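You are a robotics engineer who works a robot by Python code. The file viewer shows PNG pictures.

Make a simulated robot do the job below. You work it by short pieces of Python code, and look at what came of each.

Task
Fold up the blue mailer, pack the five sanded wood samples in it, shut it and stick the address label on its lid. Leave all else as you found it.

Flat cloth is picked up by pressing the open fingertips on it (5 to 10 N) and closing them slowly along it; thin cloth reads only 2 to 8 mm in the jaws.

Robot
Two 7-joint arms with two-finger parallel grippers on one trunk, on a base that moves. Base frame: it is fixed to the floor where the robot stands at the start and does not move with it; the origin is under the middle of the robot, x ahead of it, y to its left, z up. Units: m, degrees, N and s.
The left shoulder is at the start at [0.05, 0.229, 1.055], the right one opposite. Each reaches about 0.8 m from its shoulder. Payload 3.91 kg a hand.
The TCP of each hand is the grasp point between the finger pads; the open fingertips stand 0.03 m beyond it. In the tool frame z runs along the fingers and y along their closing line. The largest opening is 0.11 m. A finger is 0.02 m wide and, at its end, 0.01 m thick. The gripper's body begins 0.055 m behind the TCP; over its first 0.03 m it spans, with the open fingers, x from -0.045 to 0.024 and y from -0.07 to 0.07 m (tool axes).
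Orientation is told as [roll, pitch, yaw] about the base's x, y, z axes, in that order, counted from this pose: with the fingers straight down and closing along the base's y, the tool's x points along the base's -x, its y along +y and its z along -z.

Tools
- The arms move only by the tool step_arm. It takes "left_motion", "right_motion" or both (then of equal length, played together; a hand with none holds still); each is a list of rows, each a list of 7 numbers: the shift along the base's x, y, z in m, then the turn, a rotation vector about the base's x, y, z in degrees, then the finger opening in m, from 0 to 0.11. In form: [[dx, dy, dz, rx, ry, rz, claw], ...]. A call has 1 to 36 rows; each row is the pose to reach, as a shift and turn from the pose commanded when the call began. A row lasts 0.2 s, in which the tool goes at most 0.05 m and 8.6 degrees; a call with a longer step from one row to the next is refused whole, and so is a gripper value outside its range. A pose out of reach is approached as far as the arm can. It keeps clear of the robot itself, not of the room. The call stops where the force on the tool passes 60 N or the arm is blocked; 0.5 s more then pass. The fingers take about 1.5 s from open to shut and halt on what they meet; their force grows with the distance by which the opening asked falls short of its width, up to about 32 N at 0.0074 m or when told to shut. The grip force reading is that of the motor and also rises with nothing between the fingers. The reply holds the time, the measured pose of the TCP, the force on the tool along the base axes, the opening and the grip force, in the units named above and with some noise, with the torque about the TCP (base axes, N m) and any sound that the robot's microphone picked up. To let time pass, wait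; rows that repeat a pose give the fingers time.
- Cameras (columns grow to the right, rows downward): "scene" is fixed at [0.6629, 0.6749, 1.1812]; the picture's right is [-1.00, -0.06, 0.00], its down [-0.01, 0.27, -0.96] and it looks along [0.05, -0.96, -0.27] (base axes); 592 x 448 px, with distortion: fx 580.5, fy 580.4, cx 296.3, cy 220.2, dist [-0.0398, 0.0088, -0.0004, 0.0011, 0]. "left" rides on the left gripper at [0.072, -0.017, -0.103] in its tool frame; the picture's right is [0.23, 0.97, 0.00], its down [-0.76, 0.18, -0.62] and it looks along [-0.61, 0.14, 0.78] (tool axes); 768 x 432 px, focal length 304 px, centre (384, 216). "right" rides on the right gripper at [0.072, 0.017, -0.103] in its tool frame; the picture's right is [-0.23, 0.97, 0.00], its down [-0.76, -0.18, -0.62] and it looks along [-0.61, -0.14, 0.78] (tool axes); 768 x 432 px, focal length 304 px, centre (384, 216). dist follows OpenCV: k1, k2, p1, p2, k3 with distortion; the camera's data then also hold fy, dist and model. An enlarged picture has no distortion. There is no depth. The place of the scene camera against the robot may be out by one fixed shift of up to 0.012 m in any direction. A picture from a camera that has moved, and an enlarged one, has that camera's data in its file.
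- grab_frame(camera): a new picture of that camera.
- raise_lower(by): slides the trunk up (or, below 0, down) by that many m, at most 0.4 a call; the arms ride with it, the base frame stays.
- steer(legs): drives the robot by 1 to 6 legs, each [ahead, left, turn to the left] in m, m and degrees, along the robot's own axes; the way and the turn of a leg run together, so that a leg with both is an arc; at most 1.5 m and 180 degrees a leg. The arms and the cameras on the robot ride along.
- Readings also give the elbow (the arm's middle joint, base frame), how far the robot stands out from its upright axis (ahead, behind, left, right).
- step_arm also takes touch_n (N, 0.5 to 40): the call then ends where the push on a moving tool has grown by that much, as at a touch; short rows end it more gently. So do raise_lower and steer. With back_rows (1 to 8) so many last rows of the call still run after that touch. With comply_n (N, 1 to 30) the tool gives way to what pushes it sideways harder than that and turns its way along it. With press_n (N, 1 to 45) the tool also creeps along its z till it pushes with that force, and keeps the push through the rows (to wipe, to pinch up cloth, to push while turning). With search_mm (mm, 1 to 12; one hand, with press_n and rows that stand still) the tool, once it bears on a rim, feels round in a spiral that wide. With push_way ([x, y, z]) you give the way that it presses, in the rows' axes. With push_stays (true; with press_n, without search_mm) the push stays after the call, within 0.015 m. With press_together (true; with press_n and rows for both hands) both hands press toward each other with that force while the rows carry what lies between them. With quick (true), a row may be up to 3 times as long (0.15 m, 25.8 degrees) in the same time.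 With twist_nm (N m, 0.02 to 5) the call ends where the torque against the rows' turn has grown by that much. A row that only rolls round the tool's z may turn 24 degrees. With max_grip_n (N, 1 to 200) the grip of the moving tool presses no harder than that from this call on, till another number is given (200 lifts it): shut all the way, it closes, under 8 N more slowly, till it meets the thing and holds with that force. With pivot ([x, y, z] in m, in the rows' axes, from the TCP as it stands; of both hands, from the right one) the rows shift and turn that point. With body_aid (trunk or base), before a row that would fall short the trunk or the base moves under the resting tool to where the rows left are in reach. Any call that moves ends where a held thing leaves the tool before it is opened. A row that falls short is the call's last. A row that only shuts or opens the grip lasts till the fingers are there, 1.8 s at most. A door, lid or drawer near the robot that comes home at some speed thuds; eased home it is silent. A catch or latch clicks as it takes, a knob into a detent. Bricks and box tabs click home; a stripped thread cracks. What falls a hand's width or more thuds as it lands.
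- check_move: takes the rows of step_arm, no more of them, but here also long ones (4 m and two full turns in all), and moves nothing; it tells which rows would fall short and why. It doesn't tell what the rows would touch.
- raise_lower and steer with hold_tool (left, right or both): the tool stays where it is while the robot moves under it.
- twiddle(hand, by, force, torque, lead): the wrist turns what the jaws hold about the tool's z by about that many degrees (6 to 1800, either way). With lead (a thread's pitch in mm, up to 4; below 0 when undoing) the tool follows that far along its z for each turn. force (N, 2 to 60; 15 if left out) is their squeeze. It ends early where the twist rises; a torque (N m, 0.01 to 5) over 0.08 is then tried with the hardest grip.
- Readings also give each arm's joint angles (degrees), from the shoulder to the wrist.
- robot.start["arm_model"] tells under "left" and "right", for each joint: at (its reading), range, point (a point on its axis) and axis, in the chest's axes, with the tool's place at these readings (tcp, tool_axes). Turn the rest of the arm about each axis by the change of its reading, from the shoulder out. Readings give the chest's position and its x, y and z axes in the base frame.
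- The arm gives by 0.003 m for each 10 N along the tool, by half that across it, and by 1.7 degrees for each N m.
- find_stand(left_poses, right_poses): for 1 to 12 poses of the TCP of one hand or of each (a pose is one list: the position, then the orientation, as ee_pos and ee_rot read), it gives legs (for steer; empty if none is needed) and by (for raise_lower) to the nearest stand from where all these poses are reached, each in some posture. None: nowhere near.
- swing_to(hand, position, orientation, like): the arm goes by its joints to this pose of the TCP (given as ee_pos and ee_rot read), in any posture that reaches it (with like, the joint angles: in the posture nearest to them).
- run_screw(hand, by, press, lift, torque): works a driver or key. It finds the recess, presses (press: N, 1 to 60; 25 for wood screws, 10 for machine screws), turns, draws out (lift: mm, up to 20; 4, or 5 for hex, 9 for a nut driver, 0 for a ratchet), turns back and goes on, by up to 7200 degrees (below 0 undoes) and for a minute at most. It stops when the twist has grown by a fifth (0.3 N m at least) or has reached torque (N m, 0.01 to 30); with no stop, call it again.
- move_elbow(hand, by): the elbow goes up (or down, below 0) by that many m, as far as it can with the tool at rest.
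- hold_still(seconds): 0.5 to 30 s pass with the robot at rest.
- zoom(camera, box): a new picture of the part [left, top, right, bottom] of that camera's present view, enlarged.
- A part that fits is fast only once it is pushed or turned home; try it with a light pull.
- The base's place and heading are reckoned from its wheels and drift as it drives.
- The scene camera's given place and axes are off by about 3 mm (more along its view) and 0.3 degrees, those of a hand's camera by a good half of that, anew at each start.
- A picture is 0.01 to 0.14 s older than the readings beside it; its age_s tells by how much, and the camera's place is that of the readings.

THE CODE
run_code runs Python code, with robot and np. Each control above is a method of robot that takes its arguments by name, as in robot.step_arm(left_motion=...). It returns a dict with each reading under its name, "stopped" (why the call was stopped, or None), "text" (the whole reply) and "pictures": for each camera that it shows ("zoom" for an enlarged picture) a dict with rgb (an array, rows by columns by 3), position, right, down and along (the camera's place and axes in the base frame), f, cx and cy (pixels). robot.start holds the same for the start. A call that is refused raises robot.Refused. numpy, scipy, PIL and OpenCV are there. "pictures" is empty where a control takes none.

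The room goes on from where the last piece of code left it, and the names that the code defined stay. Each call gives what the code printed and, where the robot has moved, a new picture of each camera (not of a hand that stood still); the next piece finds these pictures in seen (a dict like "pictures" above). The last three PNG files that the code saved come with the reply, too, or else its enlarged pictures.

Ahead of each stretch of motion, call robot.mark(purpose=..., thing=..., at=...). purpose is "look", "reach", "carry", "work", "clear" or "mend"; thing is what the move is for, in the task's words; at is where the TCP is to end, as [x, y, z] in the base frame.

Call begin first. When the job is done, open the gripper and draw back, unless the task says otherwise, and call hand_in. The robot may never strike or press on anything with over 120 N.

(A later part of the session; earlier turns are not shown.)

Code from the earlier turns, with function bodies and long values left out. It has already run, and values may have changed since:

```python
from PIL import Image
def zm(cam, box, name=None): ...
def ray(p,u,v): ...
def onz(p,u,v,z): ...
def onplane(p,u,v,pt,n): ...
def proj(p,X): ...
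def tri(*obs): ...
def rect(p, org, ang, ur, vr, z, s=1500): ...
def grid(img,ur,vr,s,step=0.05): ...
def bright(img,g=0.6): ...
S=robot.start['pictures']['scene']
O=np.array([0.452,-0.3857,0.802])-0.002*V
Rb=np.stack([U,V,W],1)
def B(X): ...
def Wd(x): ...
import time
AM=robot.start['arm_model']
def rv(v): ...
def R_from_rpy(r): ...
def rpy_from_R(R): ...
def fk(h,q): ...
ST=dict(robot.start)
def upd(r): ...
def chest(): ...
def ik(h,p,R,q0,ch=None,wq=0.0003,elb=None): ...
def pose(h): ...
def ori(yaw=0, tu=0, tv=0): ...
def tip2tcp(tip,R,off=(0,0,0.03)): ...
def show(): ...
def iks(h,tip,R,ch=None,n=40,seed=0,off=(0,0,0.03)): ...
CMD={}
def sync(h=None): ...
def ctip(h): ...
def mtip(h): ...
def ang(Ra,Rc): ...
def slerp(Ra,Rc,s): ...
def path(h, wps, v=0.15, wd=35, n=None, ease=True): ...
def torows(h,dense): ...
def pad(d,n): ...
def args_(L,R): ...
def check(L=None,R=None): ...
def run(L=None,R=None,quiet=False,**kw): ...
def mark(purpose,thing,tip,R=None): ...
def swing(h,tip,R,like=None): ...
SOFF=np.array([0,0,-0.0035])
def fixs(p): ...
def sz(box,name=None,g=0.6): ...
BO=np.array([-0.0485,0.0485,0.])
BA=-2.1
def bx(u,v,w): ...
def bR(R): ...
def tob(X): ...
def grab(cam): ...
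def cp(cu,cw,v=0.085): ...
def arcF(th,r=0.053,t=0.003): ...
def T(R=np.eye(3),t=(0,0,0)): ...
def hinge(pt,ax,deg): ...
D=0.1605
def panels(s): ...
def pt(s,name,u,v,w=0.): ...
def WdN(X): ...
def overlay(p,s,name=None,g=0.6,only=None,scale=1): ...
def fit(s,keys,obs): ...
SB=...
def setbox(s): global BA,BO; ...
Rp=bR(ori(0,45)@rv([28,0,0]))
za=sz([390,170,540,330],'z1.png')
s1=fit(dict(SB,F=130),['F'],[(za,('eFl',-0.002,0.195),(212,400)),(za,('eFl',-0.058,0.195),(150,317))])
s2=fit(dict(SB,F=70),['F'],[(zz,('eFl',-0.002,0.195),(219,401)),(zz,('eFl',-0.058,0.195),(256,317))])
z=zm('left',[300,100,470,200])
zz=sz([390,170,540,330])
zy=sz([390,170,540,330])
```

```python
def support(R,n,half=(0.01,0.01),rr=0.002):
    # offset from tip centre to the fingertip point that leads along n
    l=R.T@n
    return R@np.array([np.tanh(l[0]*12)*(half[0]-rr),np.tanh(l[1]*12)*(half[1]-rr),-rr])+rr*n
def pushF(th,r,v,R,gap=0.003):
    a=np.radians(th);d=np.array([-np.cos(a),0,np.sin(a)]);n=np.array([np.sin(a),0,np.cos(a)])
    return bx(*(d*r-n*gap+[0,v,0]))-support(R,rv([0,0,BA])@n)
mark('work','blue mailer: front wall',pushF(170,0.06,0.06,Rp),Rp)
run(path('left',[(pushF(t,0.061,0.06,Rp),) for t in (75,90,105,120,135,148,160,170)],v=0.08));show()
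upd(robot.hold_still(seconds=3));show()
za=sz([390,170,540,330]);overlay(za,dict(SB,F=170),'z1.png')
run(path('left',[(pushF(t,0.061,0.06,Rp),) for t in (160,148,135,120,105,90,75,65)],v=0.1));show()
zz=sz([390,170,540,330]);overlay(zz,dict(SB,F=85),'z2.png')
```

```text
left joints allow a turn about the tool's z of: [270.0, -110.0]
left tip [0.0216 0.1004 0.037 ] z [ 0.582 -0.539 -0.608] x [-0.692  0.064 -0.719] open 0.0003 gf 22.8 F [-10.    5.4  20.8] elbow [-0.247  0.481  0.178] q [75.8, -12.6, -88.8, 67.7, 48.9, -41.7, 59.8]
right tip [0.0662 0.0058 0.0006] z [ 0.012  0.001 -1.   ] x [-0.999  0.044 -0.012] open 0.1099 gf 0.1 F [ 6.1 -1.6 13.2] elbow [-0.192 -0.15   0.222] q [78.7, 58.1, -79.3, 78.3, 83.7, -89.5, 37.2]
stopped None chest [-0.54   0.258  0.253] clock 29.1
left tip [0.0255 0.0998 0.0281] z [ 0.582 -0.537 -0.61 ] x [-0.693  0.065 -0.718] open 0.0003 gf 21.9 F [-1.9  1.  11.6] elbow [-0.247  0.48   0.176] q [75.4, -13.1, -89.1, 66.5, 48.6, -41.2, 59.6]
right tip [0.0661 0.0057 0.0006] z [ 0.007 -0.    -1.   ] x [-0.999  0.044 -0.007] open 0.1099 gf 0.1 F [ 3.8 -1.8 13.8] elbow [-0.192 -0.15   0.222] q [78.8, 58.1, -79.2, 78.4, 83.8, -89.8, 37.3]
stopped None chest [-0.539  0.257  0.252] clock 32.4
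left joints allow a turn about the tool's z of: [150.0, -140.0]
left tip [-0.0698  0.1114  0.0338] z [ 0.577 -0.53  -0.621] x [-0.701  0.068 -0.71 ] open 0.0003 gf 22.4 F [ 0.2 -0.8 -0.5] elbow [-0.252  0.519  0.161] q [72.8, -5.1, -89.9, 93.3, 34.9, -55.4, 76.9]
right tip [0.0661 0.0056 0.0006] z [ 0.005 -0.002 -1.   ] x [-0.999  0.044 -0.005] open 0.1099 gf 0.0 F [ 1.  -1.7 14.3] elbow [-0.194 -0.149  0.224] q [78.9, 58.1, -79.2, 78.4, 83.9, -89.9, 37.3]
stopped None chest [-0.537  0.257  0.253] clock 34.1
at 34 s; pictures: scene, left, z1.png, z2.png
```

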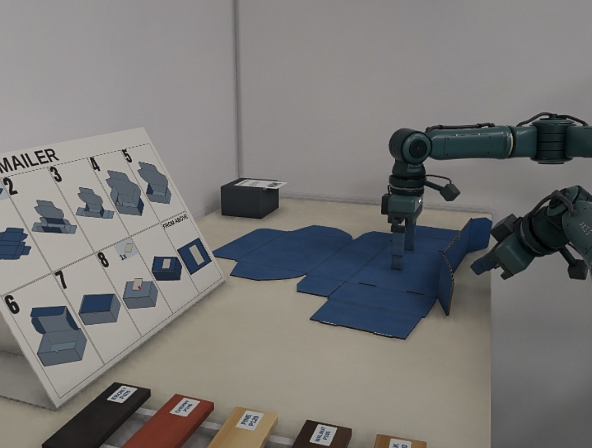

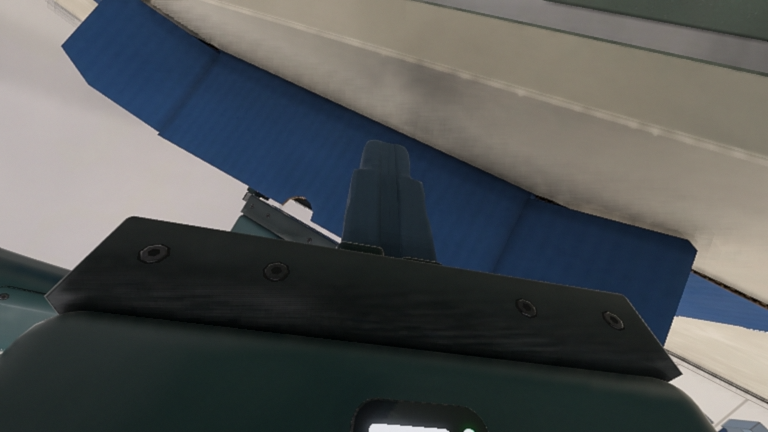

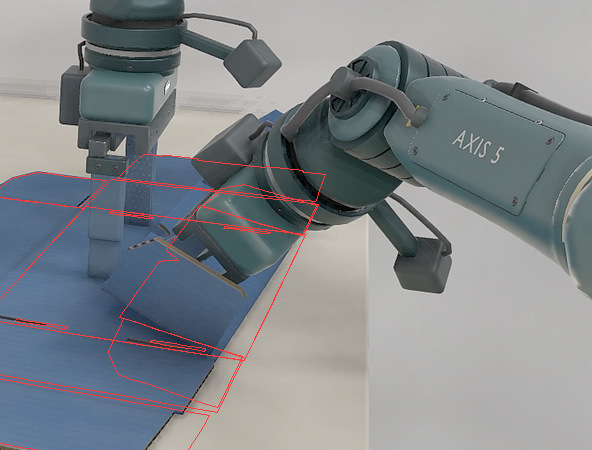

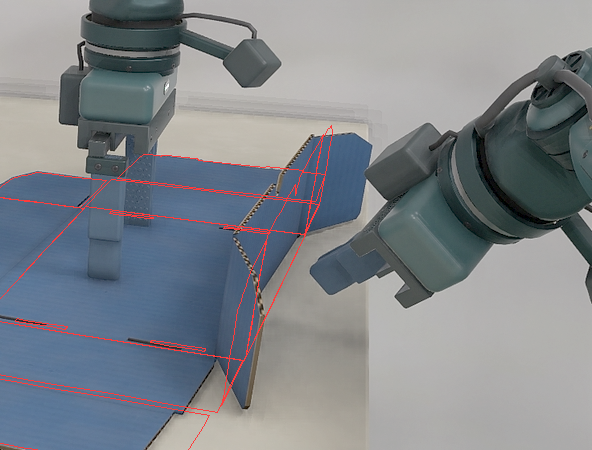

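```python
print(ST['text'][-600:])
zz=sz([370,190,530,350],'z1.png');pr=grab('right');Image.fromarray(bright(pr['rgb'])).save('z2.png')
Image.fromarray(bright(za['rgb'])).save('z3.png')
```

```text
ight_ee_pos: [0.5166, -0.3993, 0.8326]
right_ee_rot: [-0.1, -0.3, -17.6]
right_force: [0.5, -1.9, 14.3]
right_moment: [-0.04, 0.07, -0.13]
right_opening: 0.1099
right_grasp_force: 0.0
right_joint angles: [78.9, 58.1, -79.2, 78.4, 83.9, -89.9, 37.3]
right_elbow: [0.2257, -0.4812, 1.0262]
left joints allow a turn about the tool's z of: [150.0, -140.0]
trunk travel left (down, up): [-0.273, 0.23]
robot x, y, heading: [-0.0009, 0.0001, 0.0]
stands out: [0.564, 0.295, 0.295, 0.543]
chest position: [-0.0004, 0.0006, 1.055]
chest axes: [[1.0, 0.0, 0.0012], [0.0, 1.0, -0.0009], [-0.0012, 0.0009, 1.0]]
at 34 s; pictures: z1.png, z2.png, z3.png
```

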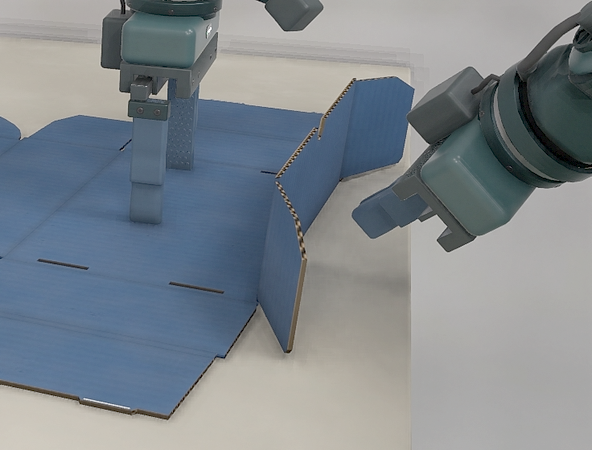

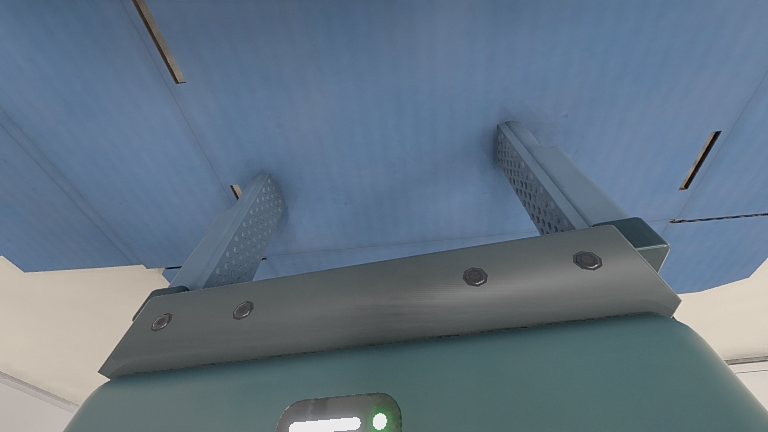

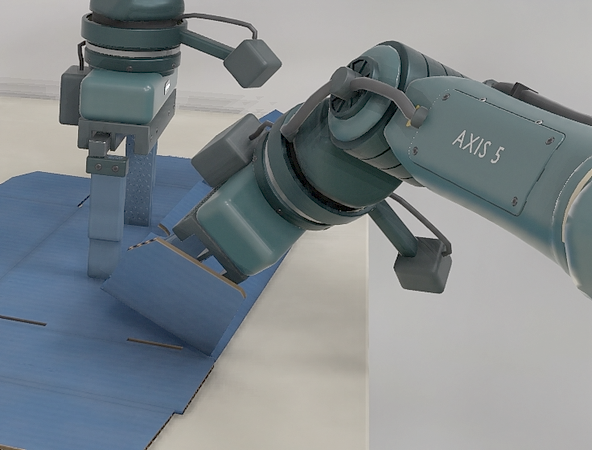

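```python
SB=fit(dict(SB,F=95,eFl=-35,eFr=-35),['u','v','a','F','eFl','eFr'],[(zz,('base',0.024,0.1165),(223,292)),(zz,('base',0.056,0.1165),(170,284)),(zz,('base',0.108,0.1165),(88,268)),(zz,('base',0.140,0.1165),(38,261)),
 (pr,('base',0.108,0.1165),(717,131)),(pr,('base',0.140,0.1165),(683,189)),(pr,('base',0.056,-0.1165),(181,83)),(pr,('base',0.108,-0.1165),(234,185)),
 (zz,('F',-0.0765,0.119),(275,179)),(zz,('F',-0.0765,-0.119),(353,79)),(zz,('eFl',-0.058,0.195),(302,259)),(zz,('eFl',-0.002,0.195),(287,352)),(zz,('eFr',-0.058,-0.195),(414,88)),(zz,('eFr',-0.002,-0.195),(402,162))])
overlay(sz([200,170,560,370]),SB,'z2.png',scale=1.6)
s1=fit(dict(SB,F=160,eFl=-60),['F','eFl'],[(za,('F',-0.0765,0.119),(103,288)),(za,('eFl',-0.058,0.195),(157,237)),(za,('eFl',-0.002,0.195),(244,294))])
overlay(za,s1,'z1.png')
```

```text
{'u': -0.0344, 'v': 0.0578, 'a': -8.1099, 'F': 87.726, 'eFl': -23.3879, 'eFr': -25.1454} res mm [-0.2  0.2 -0.2 -0.6 -0.7  0.3 -0.2 -0.7 -0.7 -0.2 -0.2 -0.6  0.5 -0.4
  1.   0.7  0.9 -0.9  0.6 -0.5 -1.   0.1  0.9  2.1 -0.4 -0.6  1.1 -1.6]
{'F': 157.8919, 'eFl': -55.4129} res mm [ 1.   2.2  0.1  2.8  2.8 -0.9]
at 34 s; pictures: z2.png, z1.png
```

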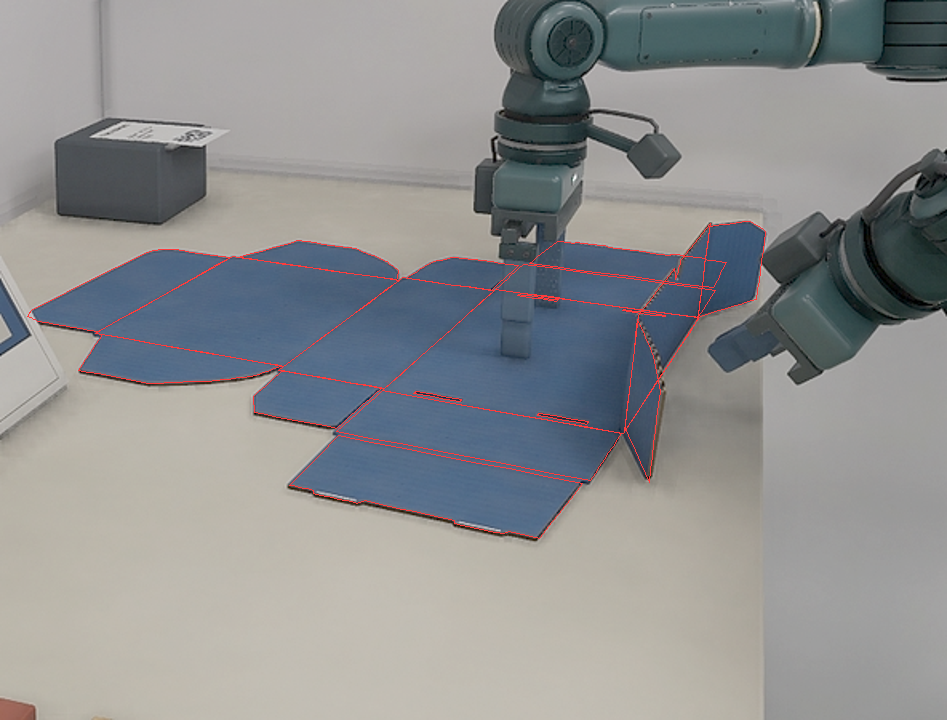

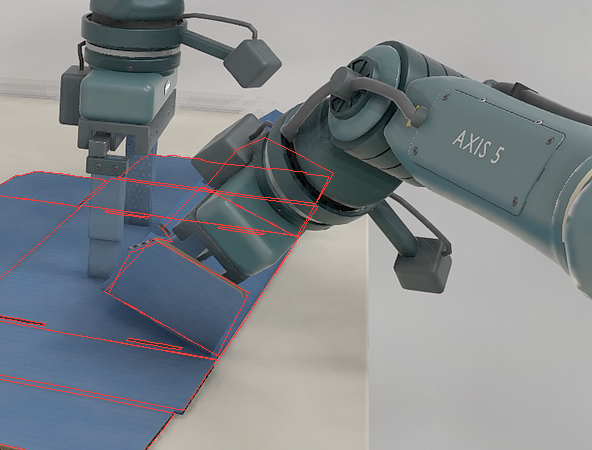

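```python
setbox(SB)
Sx=fixs(S)
b0=B(onz(Sx,226,283,0.7995));b1=B(onz(Sx,57,408,0.7995));print(b0,b1)
e=(b1-b0)/np.linalg.norm(b1-b0)
b2=B(onplane(Sx,143,127,Wd(b0),Rb@e));print('board top right',b2)
for n,(u,v) in dict(d1=(221,215),d2=(261,219),d3=(279,208)).items(): print(n,B(onz(Sx,u,v,0.7995)))
def boxpts(x,y,z,st=0.006):
    g=[np.linspace(a,b,max(2,int(abs(b-a)/st)+1)) for a,b in(x,y,z)]
    X=np.stack(np.meshgrid(*g,indexing='ij'),-1)
    m=np.zeros(X.shape[:3],bool);m[[0,-1]]=1;m[:,[0,-1]]=1;m[:,:,[0,-1]]=1
    return X[m]
def cyl(a,b,r,st=0.012):
    a=np.array(a,float);b=np.array(b,float);d=b-a;L=np.linalg.norm(d);d/=L
    e1=np.cross(d,[0.3,0.5,0.8]);e1/=np.linalg.norm(e1);e2=np.cross(d,e1)
    t=np.linspace(0,2*np.pi,max(6,int(6.3*r/st)),endpoint=False)
    ring=r*(np.outer(np.cos(t),e1)+np.outer(np.sin(t),e2))
    return np.concatenate([a+d*s+ring for s in np.linspace(0,L,max(2,int(L/st)+1))]+[[a,b]])
_HC={}
def handpts(h,o):
    key=(h,round(o,3))
    if key in _HC: return _HC[key]
    k=o/2;sg=-1 if h=='left' else 1;P={}
    P['tip']=np.concatenate([boxpts((-.01,.01),(s*k,s*(k+.01)),(.005,.03),.004) for s in(1,-1)])
    P['fing']=np.concatenate([boxpts((-.01,.01),(s*k,s*(k+.015)),(-.036,.005),.005) for s in(1,-1)])
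    P['brk']=np.concatenate([boxpts((-.013,.013),(s*k,s*(k+.02)),(-.055,-.036)) for s in(1,-1)])
    P['body']=np.concatenate([boxpts((-.024,.024),(-.07,.07),(-.07,-.055)),boxpts((-.024,.024),(-.062,.062),(-.10,-.07),.008),boxpts((-.045,-.024),(-.022,.022),(-.10,-.056))])
    P['wrist']=cyl((0,0,-.10),(0,0,-.225),.04)
    c=np.array([.082,sg*.019,-.116]);P['cam']=np.concatenate([c+boxpts((-.019,.019),(-.019,.019),(-.019,.019),.009),cyl((.035,sg*.01,-.135),c,.006)])
    _HC[key]=P;return P
def handworld(h,tip,R,o,arm=None):
    p=np.array(tip)-0.03*R[:,2];P={k:p+v@R.T for k,v in handpts(h,o).items()}
    if arm is not None:
        P['fore']=cyl(arm[3],arm[5],.042,.02);P['upper']=cyl(arm[1],arm[3],.055,.03)
    return P
def polydist(X,M,poly):
    L=(X-M[:3,3])@M[:3,:3];q=L[:,:2];A=np.array(poly,float);Bq=np.roll(A,-1,0)
    E=Bq-A;t=np.clip((((q[:,None]-A)*E).sum(2))/(E*E).sum(1),0,1)
    d2=np.linalg.norm(q[:,None]-(A+t[...,None]*E),axis=2).min(1)
    cr=((A[:,1]>q[:,1:2])!=(Bq[:,1]>q[:,1:2]))&(q[:,0:1]<A[:,0]+(q[:,1:2]-A[:,1])*E[:,0]/np.where(E[:,1]==0,1e-9,E[:,1]))
    d2[cr.sum(1)%2==1]=0
    return np.hypot(d2,np.maximum(np.abs(L[:,2]+0.0015)-0.0015,0))
e2=(b2-b0);Lb=np.linalg.norm(e2);e2/=Lb
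BOARD=(T(np.stack([e,e2,np.cross(e,e2)],1),b0),[(0,0),(0.42,0),(0.42,Lb),(0,Lb)])
from scipy.spatial import cKDTree
def clear(P,s,other=None,lim=0.012,skip=()):
    out=[];PN=panels(s)
    for k,X in P.items():
        for n,(M,poly) in list(PN.items())+[('BOARD',BOARD)]:
            if n.startswith('s') or n in skip: continue
            d=polydist(X,M,poly).min()
            if d<lim*(2 if n=='BOARD' else 1): out.append('%s-%s:%d'%(k,n,round(d*1000)))
        m=X[:,0]>-0.102
        if m.any() and X[m,2].min()<lim-0.003: out.append('%s-table:%d'%(k,round((X[m,2].min()+0.003)*1000)))
        if X[:,1].min()<-0.39: out.append('%s-WALL:%d'%(k,round((X[:,1].min()+0.425)*1000)))
        if other:
            for n,Y in other.items():
                d=cKDTree(Y).query(X)[0].min()
                if d<0.02: out.append('%s-o.%s:%d'%(k,n,round(d*1000)))
    return out
def stand(u,v,hd,dz): return (Wd((u,v,0))*[1,1,0]+[0,0,1.055+dz], Rb@rv([0,0,hd]))
def margin(h,q):
    rg=np.array(AM[h]['range']);return np.min(np.minimum(q-rg[:,0],rg[:,1]-q))
def dirR(d,xhint):
    z=np.array(d,float);z/=np.linalg.norm(z);x=np.array(xhint,float);x=x-z*(x@z);x/=np.linalg.norm(x)
    return np.stack([x,np.cross(z,x),z],1)
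def trace(h,seq,ch=None,q0=None,other=None,lim=0.012,skip=()):
    # seq: (label,tip,R,open,state)
    q=np.array(q0 if q0 is not None else ST[h+'_joint angles'],float)
    for lab,tip,R,o,s in seq:
        q,e_,er,pts=ik(h,Wd(tip2tcp(tip,R)),Rb@R,q,ch);arm=B(pts)
        print(lab,'q',q.round(0).astype(int),'m%d'%margin(h,q),('ERR %.3f %.0f'%(e_,er) if e_>0.001 or er>0.5 else ''),'elb',arm[3].round(2),' '.join(clear(handworld(h,tip,R,o,arm),s,other,lim,skip)))
    return q
```

```text
[ 0.3419  0.2198 -0.0025] [ 0.3621  0.6275 -0.0025]
board top right [0.493  0.2123 0.2631]
d1 [ 0.5485 -0.1945 -0.0025]
d2 [ 0.4391 -0.191  -0.0025]
d3 [ 0.4343 -0.3068 -0.0025]
at 34 s; pictures: none, as the robot has not moved
```

```python
def sx(s,u,v,w): return np.array([s['u'],s['v'],0])+rv([0,0,s['a']])@np.array([u,v,w],float)
def sR(s,R): return rv([0,0,s['a']])@R
def pushK(s,th,r,v,R,gap=0.003):
    a=np.radians(th);d=np.array([np.cos(a),0,np.sin(a)]);n=np.array([-np.sin(a),0,np.cos(a)])
    return sx(s,*(d*r-n*gap+[D,v,0]))-support(R,sR(s,np.eye(3))@n)
S1=dict(SB,u=-0.045,v=0.06,a=0)
RL1=ori(0,0,-50);RL2=dirR((-0.42,-0.68,-0.60),(-1,0,0))
RH=ori(0,32)
for st in [(-0.37,0.19,0,0.08),(-0.36,0.2,-8,0.1)]:
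    ch=stand(*st);print(st)
    trace('right',[('pinch',sx(S1,0,-0.025,0.04),ori(90),0.003,S1),('lift',sx(S1,0,-0.025,0.14),ori(90),0.003,dict(S1,w=0.1)),('hold',sx(S1,0.08,0,0.006),RH,0.11,dict(S1,K=122)),('out',sx(S1,0.02,-0.05,0.1),RH,0.02,dict(S1,K=122)),('out2',sx(S1,0.0,-0.25,0.1),ori(0),0.02,dict(S1,K=122))],ch,[65,50,-70,90,80,-80,40],skip=('base',))
    seq=[('under',sx(S1,0.32,0.15,0.012),RL1,0,dict(S1,K=15))]
    for th,r,v,k in [(45,.165,.15,0.2),(75,.165,.15,.7),(85,.14,.09,1),(95,.065,.09,1),(125,.065,.09,1),(157,.062,.09,1)]:
        R=slerp(RL1,RL2,k);seq.append((th,pushK(S1,th,r,v,R),R,0,dict(S1,K=th,Ld=-10 if th>150 else 0)))
    trace('left',seq,ch,[70,20,-70,50,60,-70,40])
```

```text
(-0.37, 0.19, 0, 0.08)
pinch q [ 69  48 -84 130  74 -92  -9] m13  elb [-0.11 -0.26  0.26] tip-F:0 fing-F:1
lift q [  81   48  -74  132   91 -101   -7] m12  elb [-0.1  -0.26  0.3 ] tip-F:0 fing-F:1
hold q [ 44  42 -73 130  23 -92  78] m13  elb [-0.15 -0.23  0.16] tip-table:4 body-F:10
out q [  54   50  -64  143   46 -104   79] m1 ERR 0.026 6 elb [-0.14 -0.26  0.21] 
out2 q [ 57  90 -60 126  88 -88  36] m18  elb [-0.3  -0.35  0.33] 
under q [ 70  -1 -41   8  90 -75  -7] m5 ERR 0.006 2 elb [-0.02  0.4   0.24] tip-wl:2 tip-table:7 fing-wl:0
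45 q [ 68   9 -42  38  91 -86  15] m28  elb [-0.03  0.45  0.23] tip-wl:0 fing-wl:0
75 q [ 66  14 -42  55  97 -98  28] m16  elb [-0.04  0.48  0.22] tip-wl:0 fing-wl:2
85 q [ 65   5 -45  51  97 -99  29] m16  elb [-0.03  0.43  0.22] tip-Ld:0 tip-wl:6 fing-Ld:8 fing-wl:9
95 q [ 58   6 -47  52  95 -94  25] m21  elb [-0.05  0.44  0.18] tip-K:0 tip-Ld:2 fing-K:10 fing-Ld:11 cam-wl:0
125 q [ 53  10 -48  65  95 -92  31] m23  elb [-0.07  0.46  0.16] tip-K:0 tip-Ld:7
157 q [ 48  12 -49  70  93 -89  31] m25  elb [-0.08  0.47  0.14] tip-K:0 tip-Ld:12
(-0.36, 0.2, -8, 0.1)
pinch q [ 70  41 -88 125  71 -90 -14] m19  elb [-0.14 -0.25  0.27] tip-F:0 fing-F:1
lift q [ 81  40 -79 128  88 -98 -12] m16  elb [-0.12 -0.25  0.32] tip-F:0 fing-F:1
hold q [ 42  35 -75 124  20 -88  71] m19  elb [-0.18 -0.22  0.16] tip-table:4 body-F:10
out q [  49   46  -66  143   37 -100   73] m1 ERR 0.011 2 elb [-0.2  -0.27  0.21] 
out2 q [ 51  76 -53 120  82 -93  33] m21  elb [-0.31 -0.34  0.3 ] 
under q [ 57  17 -43  38  93 -72   7] m35  elb [-0.01  0.46  0.2 ] tip-wl:2 tip-table:7 fing-wl:0
45 q [ 58  24 -43  58  95 -81  24] m33  elb [-0.01  0.5   0.21] tip-wl:0 fing-wl:0
75 q [ 58  28 -43  71 102 -92  34] m23  elb [-0.02  0.52  0.22] tip-wl:0 fing-wl:2
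85 q [ 58  19 -47  67 102 -92  35] m22  elb [-0.01  0.47  0.21] tip-Ld:0 tip-wl:6 fing-Ld:8 fing-wl:9
95 q [ 52  19 -49  67  99 -87  30] m27  elb [-0.03  0.47  0.18] tip-K:0 tip-Ld:2 fing-K:10 fing-Ld:11 cam-wl:0
125 q [ 47  22 -49  76  98 -84  34] m30  elb [-0.04  0.49  0.16] tip-K:0 tip-Ld:7
157 q [ 43  24 -50  80  97 -81  34] m33  elb [-0.06  0.5   0.15] tip-K:0 tip-Ld:12
at 34 s; pictures: none, as the robot has not moved
```

```python
STD=(-0.365,0.21,-12,0.1);ch=stand(*STD)
for RL2 in [dirR((-0.48,-0.70,-0.52),(-1,0.0,0)),dirR((-0.48,-0.70,-0.52),(-1,0.0,-0.3))]:
    seq=[('under',sx(S1,0.32,0.15,0.012),RL1,0,dict(S1,K=15))]
    for th,r,v,k in [(45,.165,.15,0.2),(75,.165,.15,.7),(92,.165,.15,1),(97,.145,.12,1),(102,.115,.10,1),(107,.085,.095,1),(112,.065,.095,1),(125,.065,.095,1),(157,.062,.095,1)]:
        R=slerp(RL1,RL2,k);seq.append((th,pushK(S1,th,r,v,R),R,0,dict(S1,K=th,Ld=-10 if th>150 else 0)))
    trace('left',seq,ch,[70,20,-70,50,60,-70,40],lim=0.02)
trace('right',[('pinch',sx(S1,0,-0.025,0.04),ori(90),0.003,S1),('lift',sx(S1,0,-0.025,0.14),ori(90),0.003,dict(S1,w=0.1)),('hold',sx(S1,0.08,0,0.006),RH,0.11,dict(S1,K=124)),('out',sx(S1,0.025,-0.05,0.095),RH,0.02,dict(S1,K=124)),('out2',sx(S1,0.03,-0.25,0.1),ori(0,10),0.02,dict(S1,K=124))],ch,[65,50,-70,90,80,-80,40],skip=('base',),lim=0.02)
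```

```text
under q [ 54  22 -42  44  94 -71  10] m41  elb [-0.01  0.47  0.19] tip-wl:2 tip-table:7 fing-wl:0 fing-table:20 brk-wl:20 body-table:16
45 q [ 56  29 -42  61  97 -80  24] m34  elb [-0.01  0.51  0.21] tip-wl:0 fing-wl:0 brk-wl:19
75 q [ 56  31 -41  70 106 -92  31] m23  elb [-0.01  0.52  0.21] tip-wl:0 fing-wl:3 brk-wl:17
92 q [ 54  32 -41  76 112 -96  35] m19  elb [-0.01  0.52  0.21] tip-wl:0 fing-wl:11
97 q [ 53  29 -43  77 109 -92  36] m23  elb [-0.01  0.51  0.2 ] tip-Ld:1 tip-wl:0 fing-Ld:20 fing-wl:12
102 q [ 51  26 -45  76 107 -89  34] m26  elb [-0.02  0.5   0.18] tip-Ld:0 tip-wl:6 fing-Ld:15 fing-wl:12
107 q [ 49  25 -46  73 105 -87  30] m27  elb [-0.02  0.49  0.17] tip-K:3 tip-Ld:0 tip-wl:9 fing-K:16 fing-Ld:14 fing-eKl:18 fing-wl:13
112 q [ 48  24 -46  70 105 -87  27] m28  elb [-0.03  0.49  0.17] tip-K:0 tip-Ld:5 tip-eKl:15 tip-wl:15 fing-K:13 fing-Ld:16 fing-eKl:13 fing-wl:17
125 q [ 45  25 -47  74 104 -85  29] m29  elb [-0.03  0.49  0.16] tip-K:0 tip-Ld:7 tip-eKl:15 tip-wl:17 fing-K:13 fing-Ld:19 fing-eKl:14
157 q [ 41  26 -47  78 103 -82  28] m32  elb [-0.05  0.5   0.15] tip-K:0 tip-Ld:11 tip-eKl:14 tip-wl:19 fing-K:11 fing-eKl:12 body-eKl:10 body-Sl:16 body-table:17
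under q [ 54  22 -42  44  94 -71  10] m41  elb [-0.01  0.47  0.19] tip-wl:2 tip-table:7 fing-wl:0 fing-table:20 brk-wl:20 body-table:16
45 q [ 56  29 -41  61  97 -80  21] m35  elb [-0.01  0.51  0.21] tip-wl:0 fing-wl:0 brk-wl:19
75 q [ 56  31 -40  70 106 -92  19] m23  elb [-0.01  0.52  0.21] tip-wl:0 fing-wl:2 brk-wl:17
92 q [ 53  31 -40  75 110 -96  17] m18  elb [-0.02  0.52  0.2 ] tip-wl:0 fing-wl:10
97 q [ 51  29 -42  77 108 -93  18] m22  elb [-0.02  0.51  0.19] tip-Ld:6 tip-wl:0 fing-wl:12
102 q [ 49  26 -43  75 106 -90  16] m25  elb [-0.02  0.5   0.18] tip-Ld:0 tip-wl:3 fing-Ld:13 fing-wl:13
107 q [ 48  25 -45  73 104 -88  13] m26  elb [-0.03  0.49  0.17] tip-K:0 tip-Ld:0 tip-eKl:14 tip-wl:7 fing-K:14 fing-Ld:14 fing-eKl:15 fing-wl:14
112 q [ 47  24 -45  71 104 -87  11] m27  elb [-0.03  0.49  0.17] tip-K:0 tip-Ld:0 tip-eKl:14 tip-wl:14 fing-K:14 fing-Ld:16 fing-eKl:15 fing-wl:16
125 q [ 45  25 -45  75 103 -86  12] m29  elb [-0.04  0.49  0.16] tip-K:0 tip-Ld:3 tip-eKl:15 tip-wl:16 fing-K:14 fing-Ld:19 fing-eKl:15 fing-wl:19
157 q [ 40  26 -46  78 102 -83  11] m32  elb [-0.05  0.5   0.14] tip-K:0 tip-Ld:11 tip-eKl:15 fing-K:12 fing-eKl:12 body-eKl:10 body-Sl:19
pinch q [ 71  37 -88 121  72 -89 -19] m23  elb [-0.16 -0.24  0.27] tip-F:0 fing-F:1
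lift q [ 81  37 -79 123  87 -98 -16] m16  elb [-0.15 -0.24  0.32] tip-F:0 fing-F:1
hold q [ 43  32 -74 121  21 -86  66] m23  elb [-0.21 -0.21  0.16] tip-table:4 body-F:10 body-Ld:14 wrist-Ld:18 wrist-Tk:15 fore-Tk:18
out q [ 47  45 -65 141  34 -96  67] m2  elb [-0.23 -0.26  0.2 ] body-Ld:13 body-Tk:10 wrist-Tk:14
out2 q [ 50  69 -50 117  74 -89  30] m26  elb [-0.32 -0.32  0.28] body-wr:19
at 34 s; pictures: none, as the robot has not moved
```

```python
tR=bx(-0.002,-0.025,0.10);RR=bR(ori(90));tL=np.array([0.0,0.33,0.13])
mark('reach','blue mailer: front wall',tR,RR)
upd(robot.raise_lower(by=0.1));sync();CMD['right'][2]=0.11;CMD['left'][2]=0
Ll=path('left',[(tL,RL1,0)],v=0.15,wd=38);Rr=path('right',[(tR,RR,0.04)],wd=38)
c=check(Ll,Rr)
run(Ll,Rr);show()
pr=grab('right');pl=grab('left')
Image.fromarray(bright(pr['rgb'])).save('z1.png')
```

```text
check: every row is in reach
left joints allow a turn about the tool's z of: [190.0, -160.0] | right joints allow a turn about the tool's z of: [200.0, -140.0]
left tip [0.0001 0.33   0.1325] z [-0.002 -0.766 -0.643] x [-1.     0.002  0.002] open 0.0003 gf 22.3 F [-0.2 -0.4  0.1] elbow [-0.276  0.614  0.262] q [72.0, 12.6, -69.9, 57.8, 112.8, -72.7, 20.4]
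right tip [-0.0403  0.0336  0.102 ] z [-0.003  0.002 -1.   ] x [-0.143 -0.99  -0.002] open 0.0399 gf 0.0 F [ 0.4 -0.2 -0.2] elbow [-0.24  -0.194  0.326] q [77.4, 70.0, -80.3, 108.1, 85.4, -89.4, -29.0]
stopped None chest [-0.537  0.257  0.351] clock 39.7
at 40 s; pictures: scene, right, left, z1.png
```

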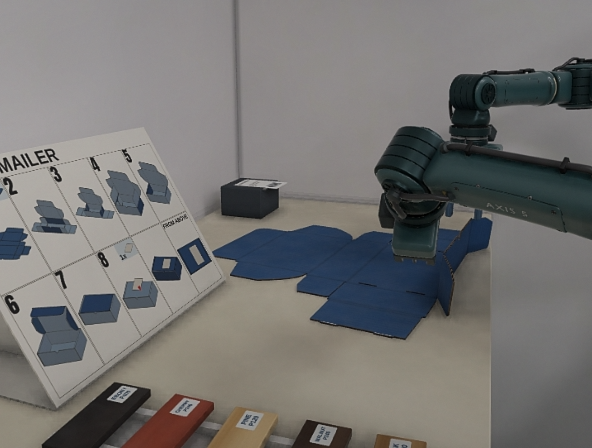

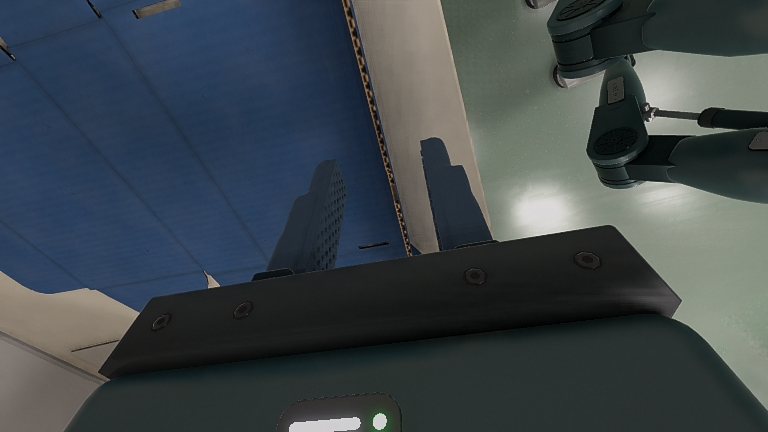

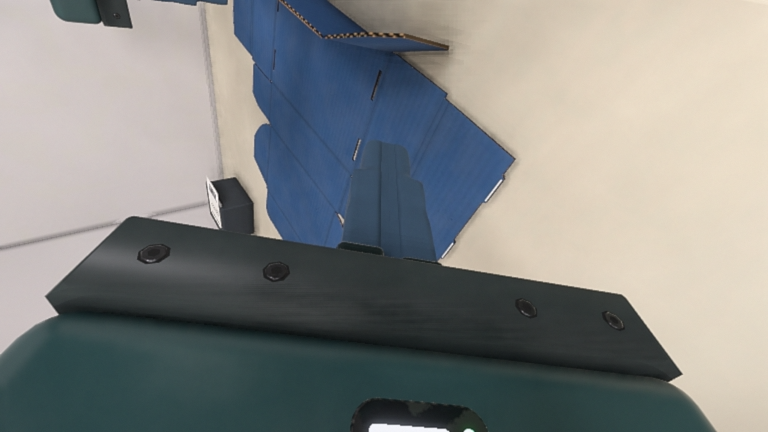

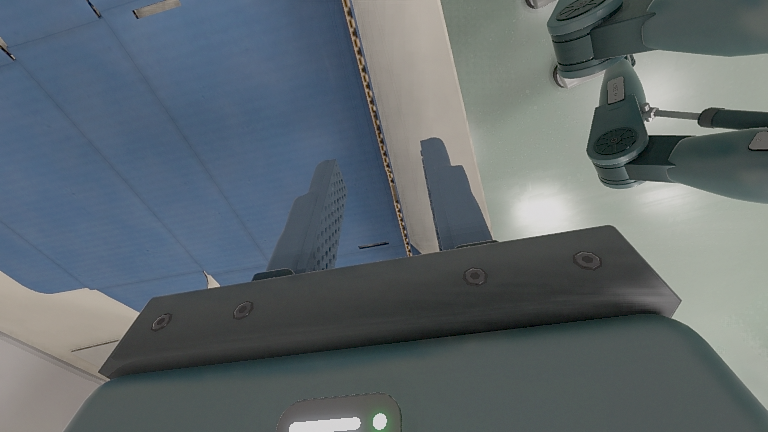

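```python
for (u,v) in [(588,150),(660,160),(767,200),(550,30),(767,50)]:
    print((u,v),[onplane(pr,u,v,(0,y,0),(0,1,0)).round(2) for y in ((0.1,0.15,0.2) if v>100 else (-0.1,-0.15))])
overlay(pl,SB,'z1.png');overlay(pr,SB,'z2.png')
PRE=dict(left=pl,right=pr)
```

```text
(588, 150) [array([0.19, 0.1 , 0.43]), array([0.18, 0.15, 0.37]), array([0.16, 0.2 , 0.31])]
(660, 160) [array([0.13, 0.1 , 0.55]), array([0.1 , 0.15, 0.5 ]), array([0.08, 0.2 , 0.45])]
(767, 200) [array([0.1, 0.1, 0.7]), array([0.07, 0.15, 0.66]), array([0.04, 0.2 , 0.63])]
(550, 30) [array([ 0.13, -0.1 ,  0.23]), array([ 0.17, -0.15,  0.36])]
(767, 50) [array([ 0.07, -0.1 ,  0.66]), array([ 0.12, -0.15,  0.72])]
at 40 s; pictures: z1.png, z2.png
```

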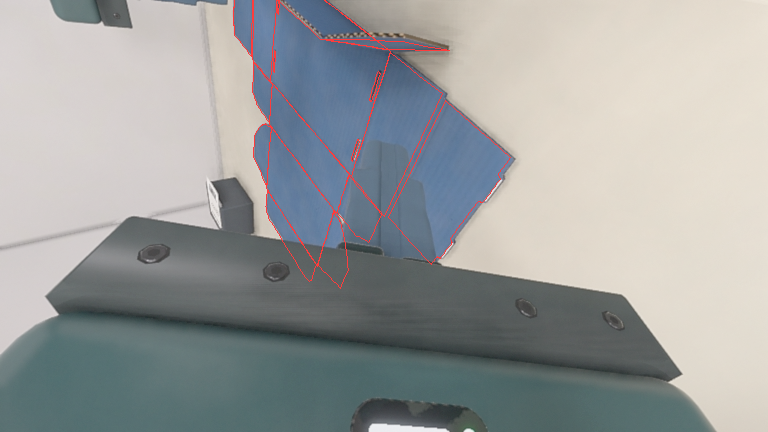

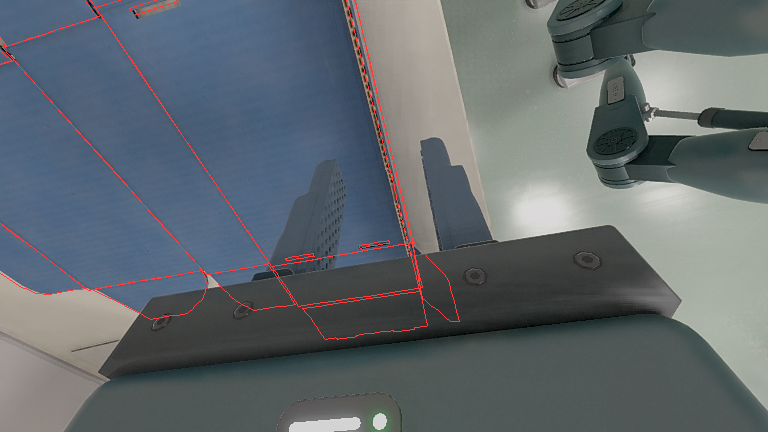

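```python
def leg_to(u,v,hd):
    x,y,h=ST['robot x, y, heading'];t=Wd((u,v,0));H=hd+np.degrees(np.arctan2(Rb[1,0],Rb[0,0]))
    d=rv([0,0,-h])[:2,:2]@(t[:2]-[x,y]);ps=np.radians(H-h)
    M=np.eye(2) if abs(ps)<1e-4 else np.array([[np.sin(ps),-(1-np.cos(ps))],[1-np.cos(ps),np.sin(ps)]])/ps
    a=np.linalg.solve(M,d);return [round(float(a[0]),4),round(float(a[1]),4),round(float(np.degrees(ps)),2)]
lg=leg_to(-0.365,0.21,-12);print(lg)
mark('reach','blue mailer: front wall',tR,RR)
r=upd(robot.steer(legs=[lg],hold_tool='both'));sync();show();print(ST['robot x, y, heading'],ST['stands out'])
pr=grab('right');pl=grab('left');overlay(pl,SB,'z1.png');overlay(pr,SB,'z2.png')
```

```text
[0.1731, -0.0516, -27.1]
left tip [0.     0.3291 0.1314] z [ 0.    -0.766 -0.643] x [-1. -0.  0.] open 0.0003 gf 22.0 F [-0.3  0.4  0.6] elbow [-0.186  0.724  0.343] q [49.1, 90.4, -66.2, 131.5, 121.2, -41.4, 30.7]
right tip [-0.0384  0.0346  0.1012] z [-0.004 -0.003 -1.   ] x [-0.137 -0.991  0.003] open 0.0399 gf 0.0 F [ 0.1  0.1 -0.6] elbow [-0.148 -0.246  0.301] q [79.7, 37.4, -84.6, 122.4, 82.8, -93.8, -9.6]
stopped None chest [-0.362  0.209  0.348] clock 44.2
[0.1551, -0.0929, -26.7] [0.411, 0.295, 0.602, 0.461]
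at 44 s; pictures: scene, z1.png, z2.png
```

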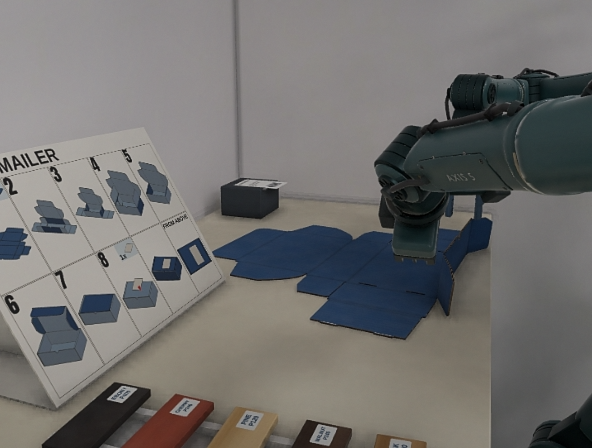

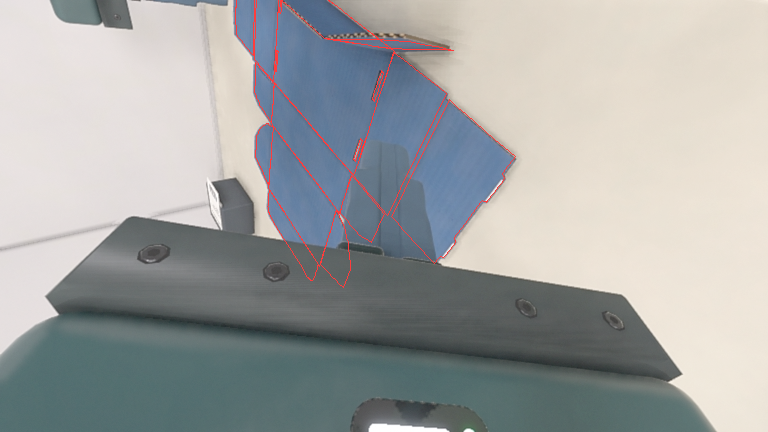

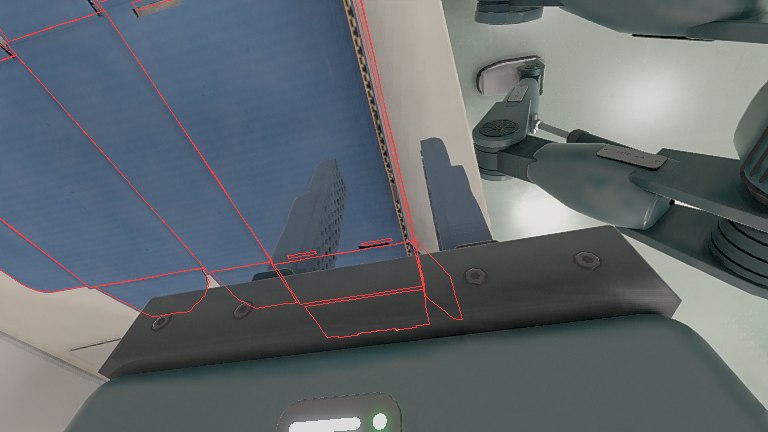

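```python
O0=O.copy();Rb0=Rb.copy()
DR=dict(t=np.zeros(3),a=0.)
def setdrift(du,dv,da=0.,about=(0,0,0)):
    # shift the table frame (as seen in the robot's reckoning) by du,dv and turn by da about a table point
    global O,Rb
    c=Wd(about);Rz=rv([0,0,da]);O=c+Rz@(O-c)+Rb@np.array([du,dv,0]);Rb=Rz@Rb;sync()
def fixs(p):
    p=dict(p);Rz=Rb@Rb0.T
    p['position']=O+Rz@(np.array(p['position'])+SOFF-O0)
    for k in('right','down','along'): p[k]=Rz@np.array(p[k])
    return p
setdrift(0.0015,0)
CMD['left'][2]=0;CMD['right'][2]=0.04
tR=bx(-0.003,-0.025,0.035)
tL=np.array([0.275,0.285,0.014])
Ll=path('left',[((0.2,0.31,0.09),RL1),(tL,)],v=0.15)
Rr=path('right',[(bx(-0.003,-0.025,0.09),RR),(tR,RR,0.03)],v=0.06)
Rr+= [(tR,RR,o) for o in (0.018,0.008,0.0,0.0,0.0)]
check(Ll,Rr)
mark('reach','blue mailer: front wall',tR,RR)
run(Ll,Rr);show()
```

```text
check: every row is in reach
left joints allow a turn about the tool's z of: [170.0, -170.0] | right joints allow a turn about the tool's z of: [190.0, -160.0]
left tip [0.274  0.2847 0.0142] z [-0.001 -0.767 -0.641] x [-1.     0.002  0.   ] open 0.0003 gf 22.7 F [0.4 0.8 0.6] elbow [-0.007  0.53   0.223] q [59.5, 34.7, -63.2, 45.8, 117.9, -67.9, 3.6]
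right tip [-0.0409  0.0324  0.0343] z [ 0.     0.002 -1.   ] x [-0.137 -0.991 -0.002] open 0.0025 gf 32.0 F [ 0.3 -0.2 -0.9] elbow [-0.157 -0.246  0.27 ] q [72.6, 37.4, -89.8, 119.9, 72.8, -87.9, -11.1]
stopped None chest [-0.363  0.209  0.348] clock 47.0
at 47 s; pictures: scene, right, left
```

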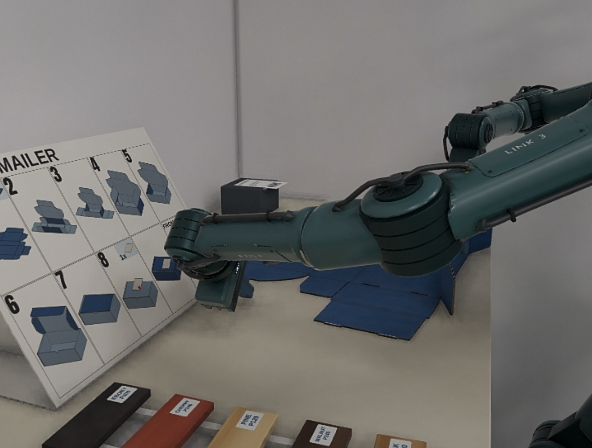

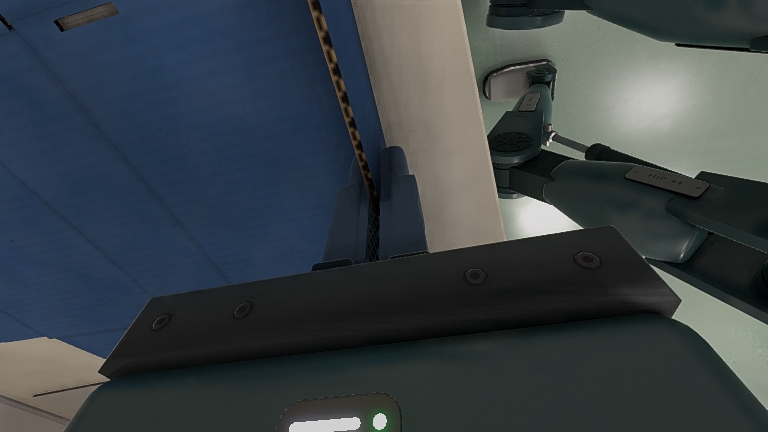

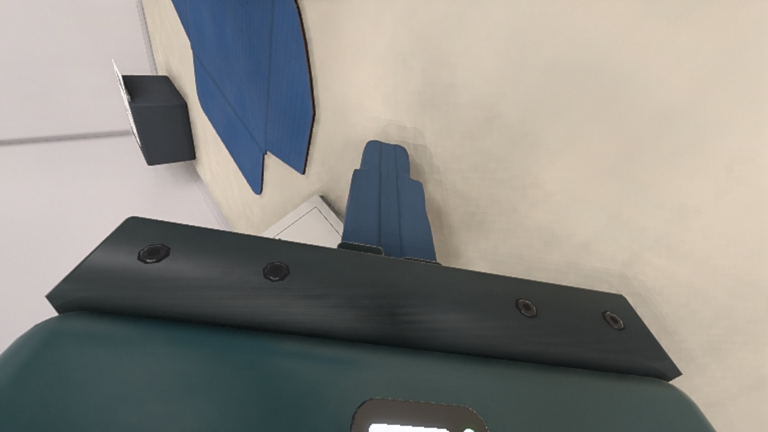

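```python
gp=np.array([-0.0015,-0.025,0.0345])
def heldpose(u,v,w,a,rx=0,ry=0,g=None,Rg=None):
    Rm=rv([0,0,a])@rv([rx,0,0])@rv([0,ry,0])
    return np.array([u,v,w])+Rm@(gp if g is None else g), Rm@(ori(90) if Rg is None else Rg)
t1,R1=heldpose(-0.036,0.058,0.03,-7,1,2);t2,R2=heldpose(-0.04,0.06,0.105,0,5,9)
mark('work','blue mailer',t2,R2)
run(R=path('right',[(t1,R1),(t2,R2)],v=0.06));show()
pl=grab('left');sT=dict(SB,u=-0.04,v=0.06,w=0.105,a=0,rx=5,ry=15,K=3,Ld=3,F=82)
overlay(pl,sT,'z1.png')
```

```text
right joints allow a turn about the tool's z of: [200.0, -140.0]
left tip [0.275  0.2836 0.0126] z [ 0.    -0.766 -0.643] x [-1. -0.  0.] open 0.0003 gf 21.9 F [0.6 0.4 0.1] elbow [-0.006  0.532  0.225] q [59.4, 34.5, -63.3, 45.4, 117.9, -67.8, 3.3]
right tip [-0.0369  0.0295  0.1373] z [-0.155  0.093 -0.984] x [ 0.002 -0.996 -0.094] open 0.0025 gf 31.9 F [-0.2 -0.4 -0.2] elbow [-0.15  -0.251  0.315] q [81.2, 38.0, -79.4, 115.1, 96.3, -96.6, -25.0]
stopped None chest [-0.364  0.209  0.351] clock 49.5
at 50 s; pictures: scene, right, z1.png
```

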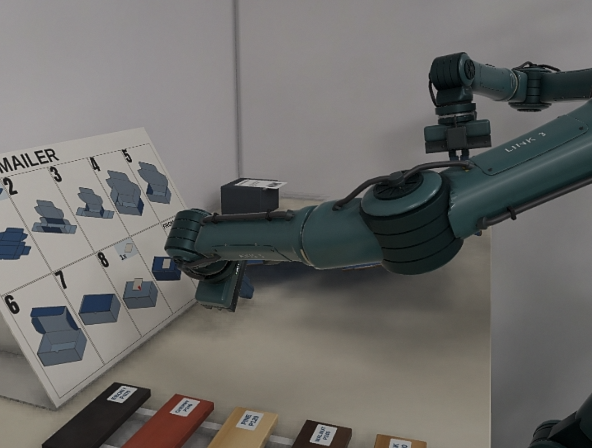

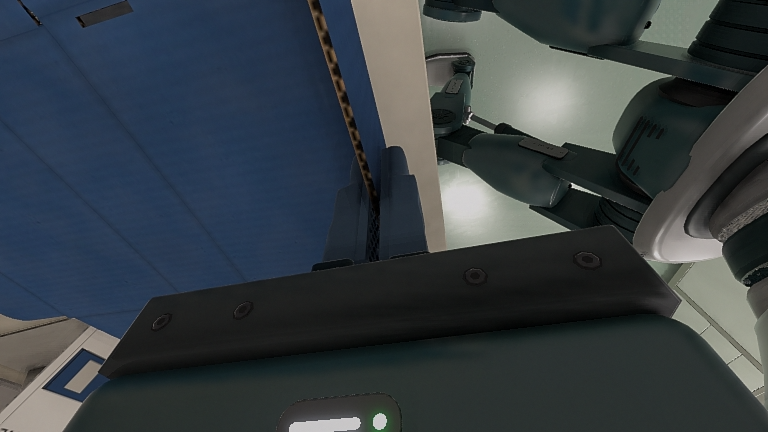

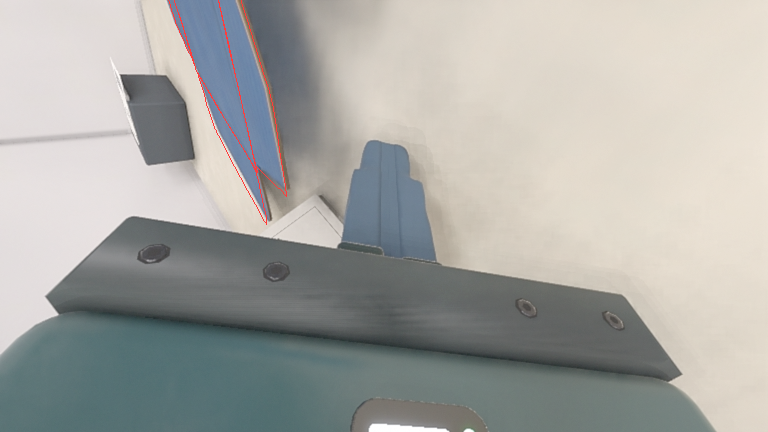

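```python
print(pt(sT,'wl',0.307,0.181),pt(sT,'wl',0.363,0.181))
S1=dict(SB,u=-0.045,v=0.06,a=0,w=0.0005)
tL=sx(S1,0.325,0.152,0.0115)
mark('reach','blue mailer: lid',tL,RL1)
run(path('left',[(tL,RL1)],v=0.07));
pl=grab('left');overlay(pl,sT,'z1.png')
t2,R2=heldpose(-0.045,0.06,0.003,0,0,-5)
mark('work','blue mailer',t2,R2)
run(R=path('right',[(t2,R2)],v=0.07));show()
pl=grab('left');overlay(pl,dict(S1,ry=-7),'z2.png')
```

```text
[0.261  0.2428 0.0522] [0.3163 0.243  0.0434]
left joints allow a turn about the tool's z of: [180.0, -170.0]
right joints allow a turn about the tool's z of: [200.0, -160.0]
left tip [0.2806 0.2114 0.0123] z [ 0.    -0.766 -0.643] x [-1. -0.  0.] open 0.0003 gf 22.3 F [-0.2  0.6 -1.3] elbow [0.009 0.489 0.221] q [62.2, 26.2, -66.9, 41.9, 117.1, -63.2, 6.9]
right tip [-0.0505  0.0333  0.0363] z [ 0.089  0.005 -0.996] x [ 0.002 -1.    -0.005] open 0.0025 gf 32.4 F [ 0.5 -0.4  0.4] elbow [-0.162 -0.254  0.272] q [72.3, 39.5, -91.4, 126.2, 66.6, -86.5, -14.6]
stopped None chest [-0.364  0.209  0.349] clock 53.6
at 54 s; pictures: scene, right, left, z1.png, z2.png
```

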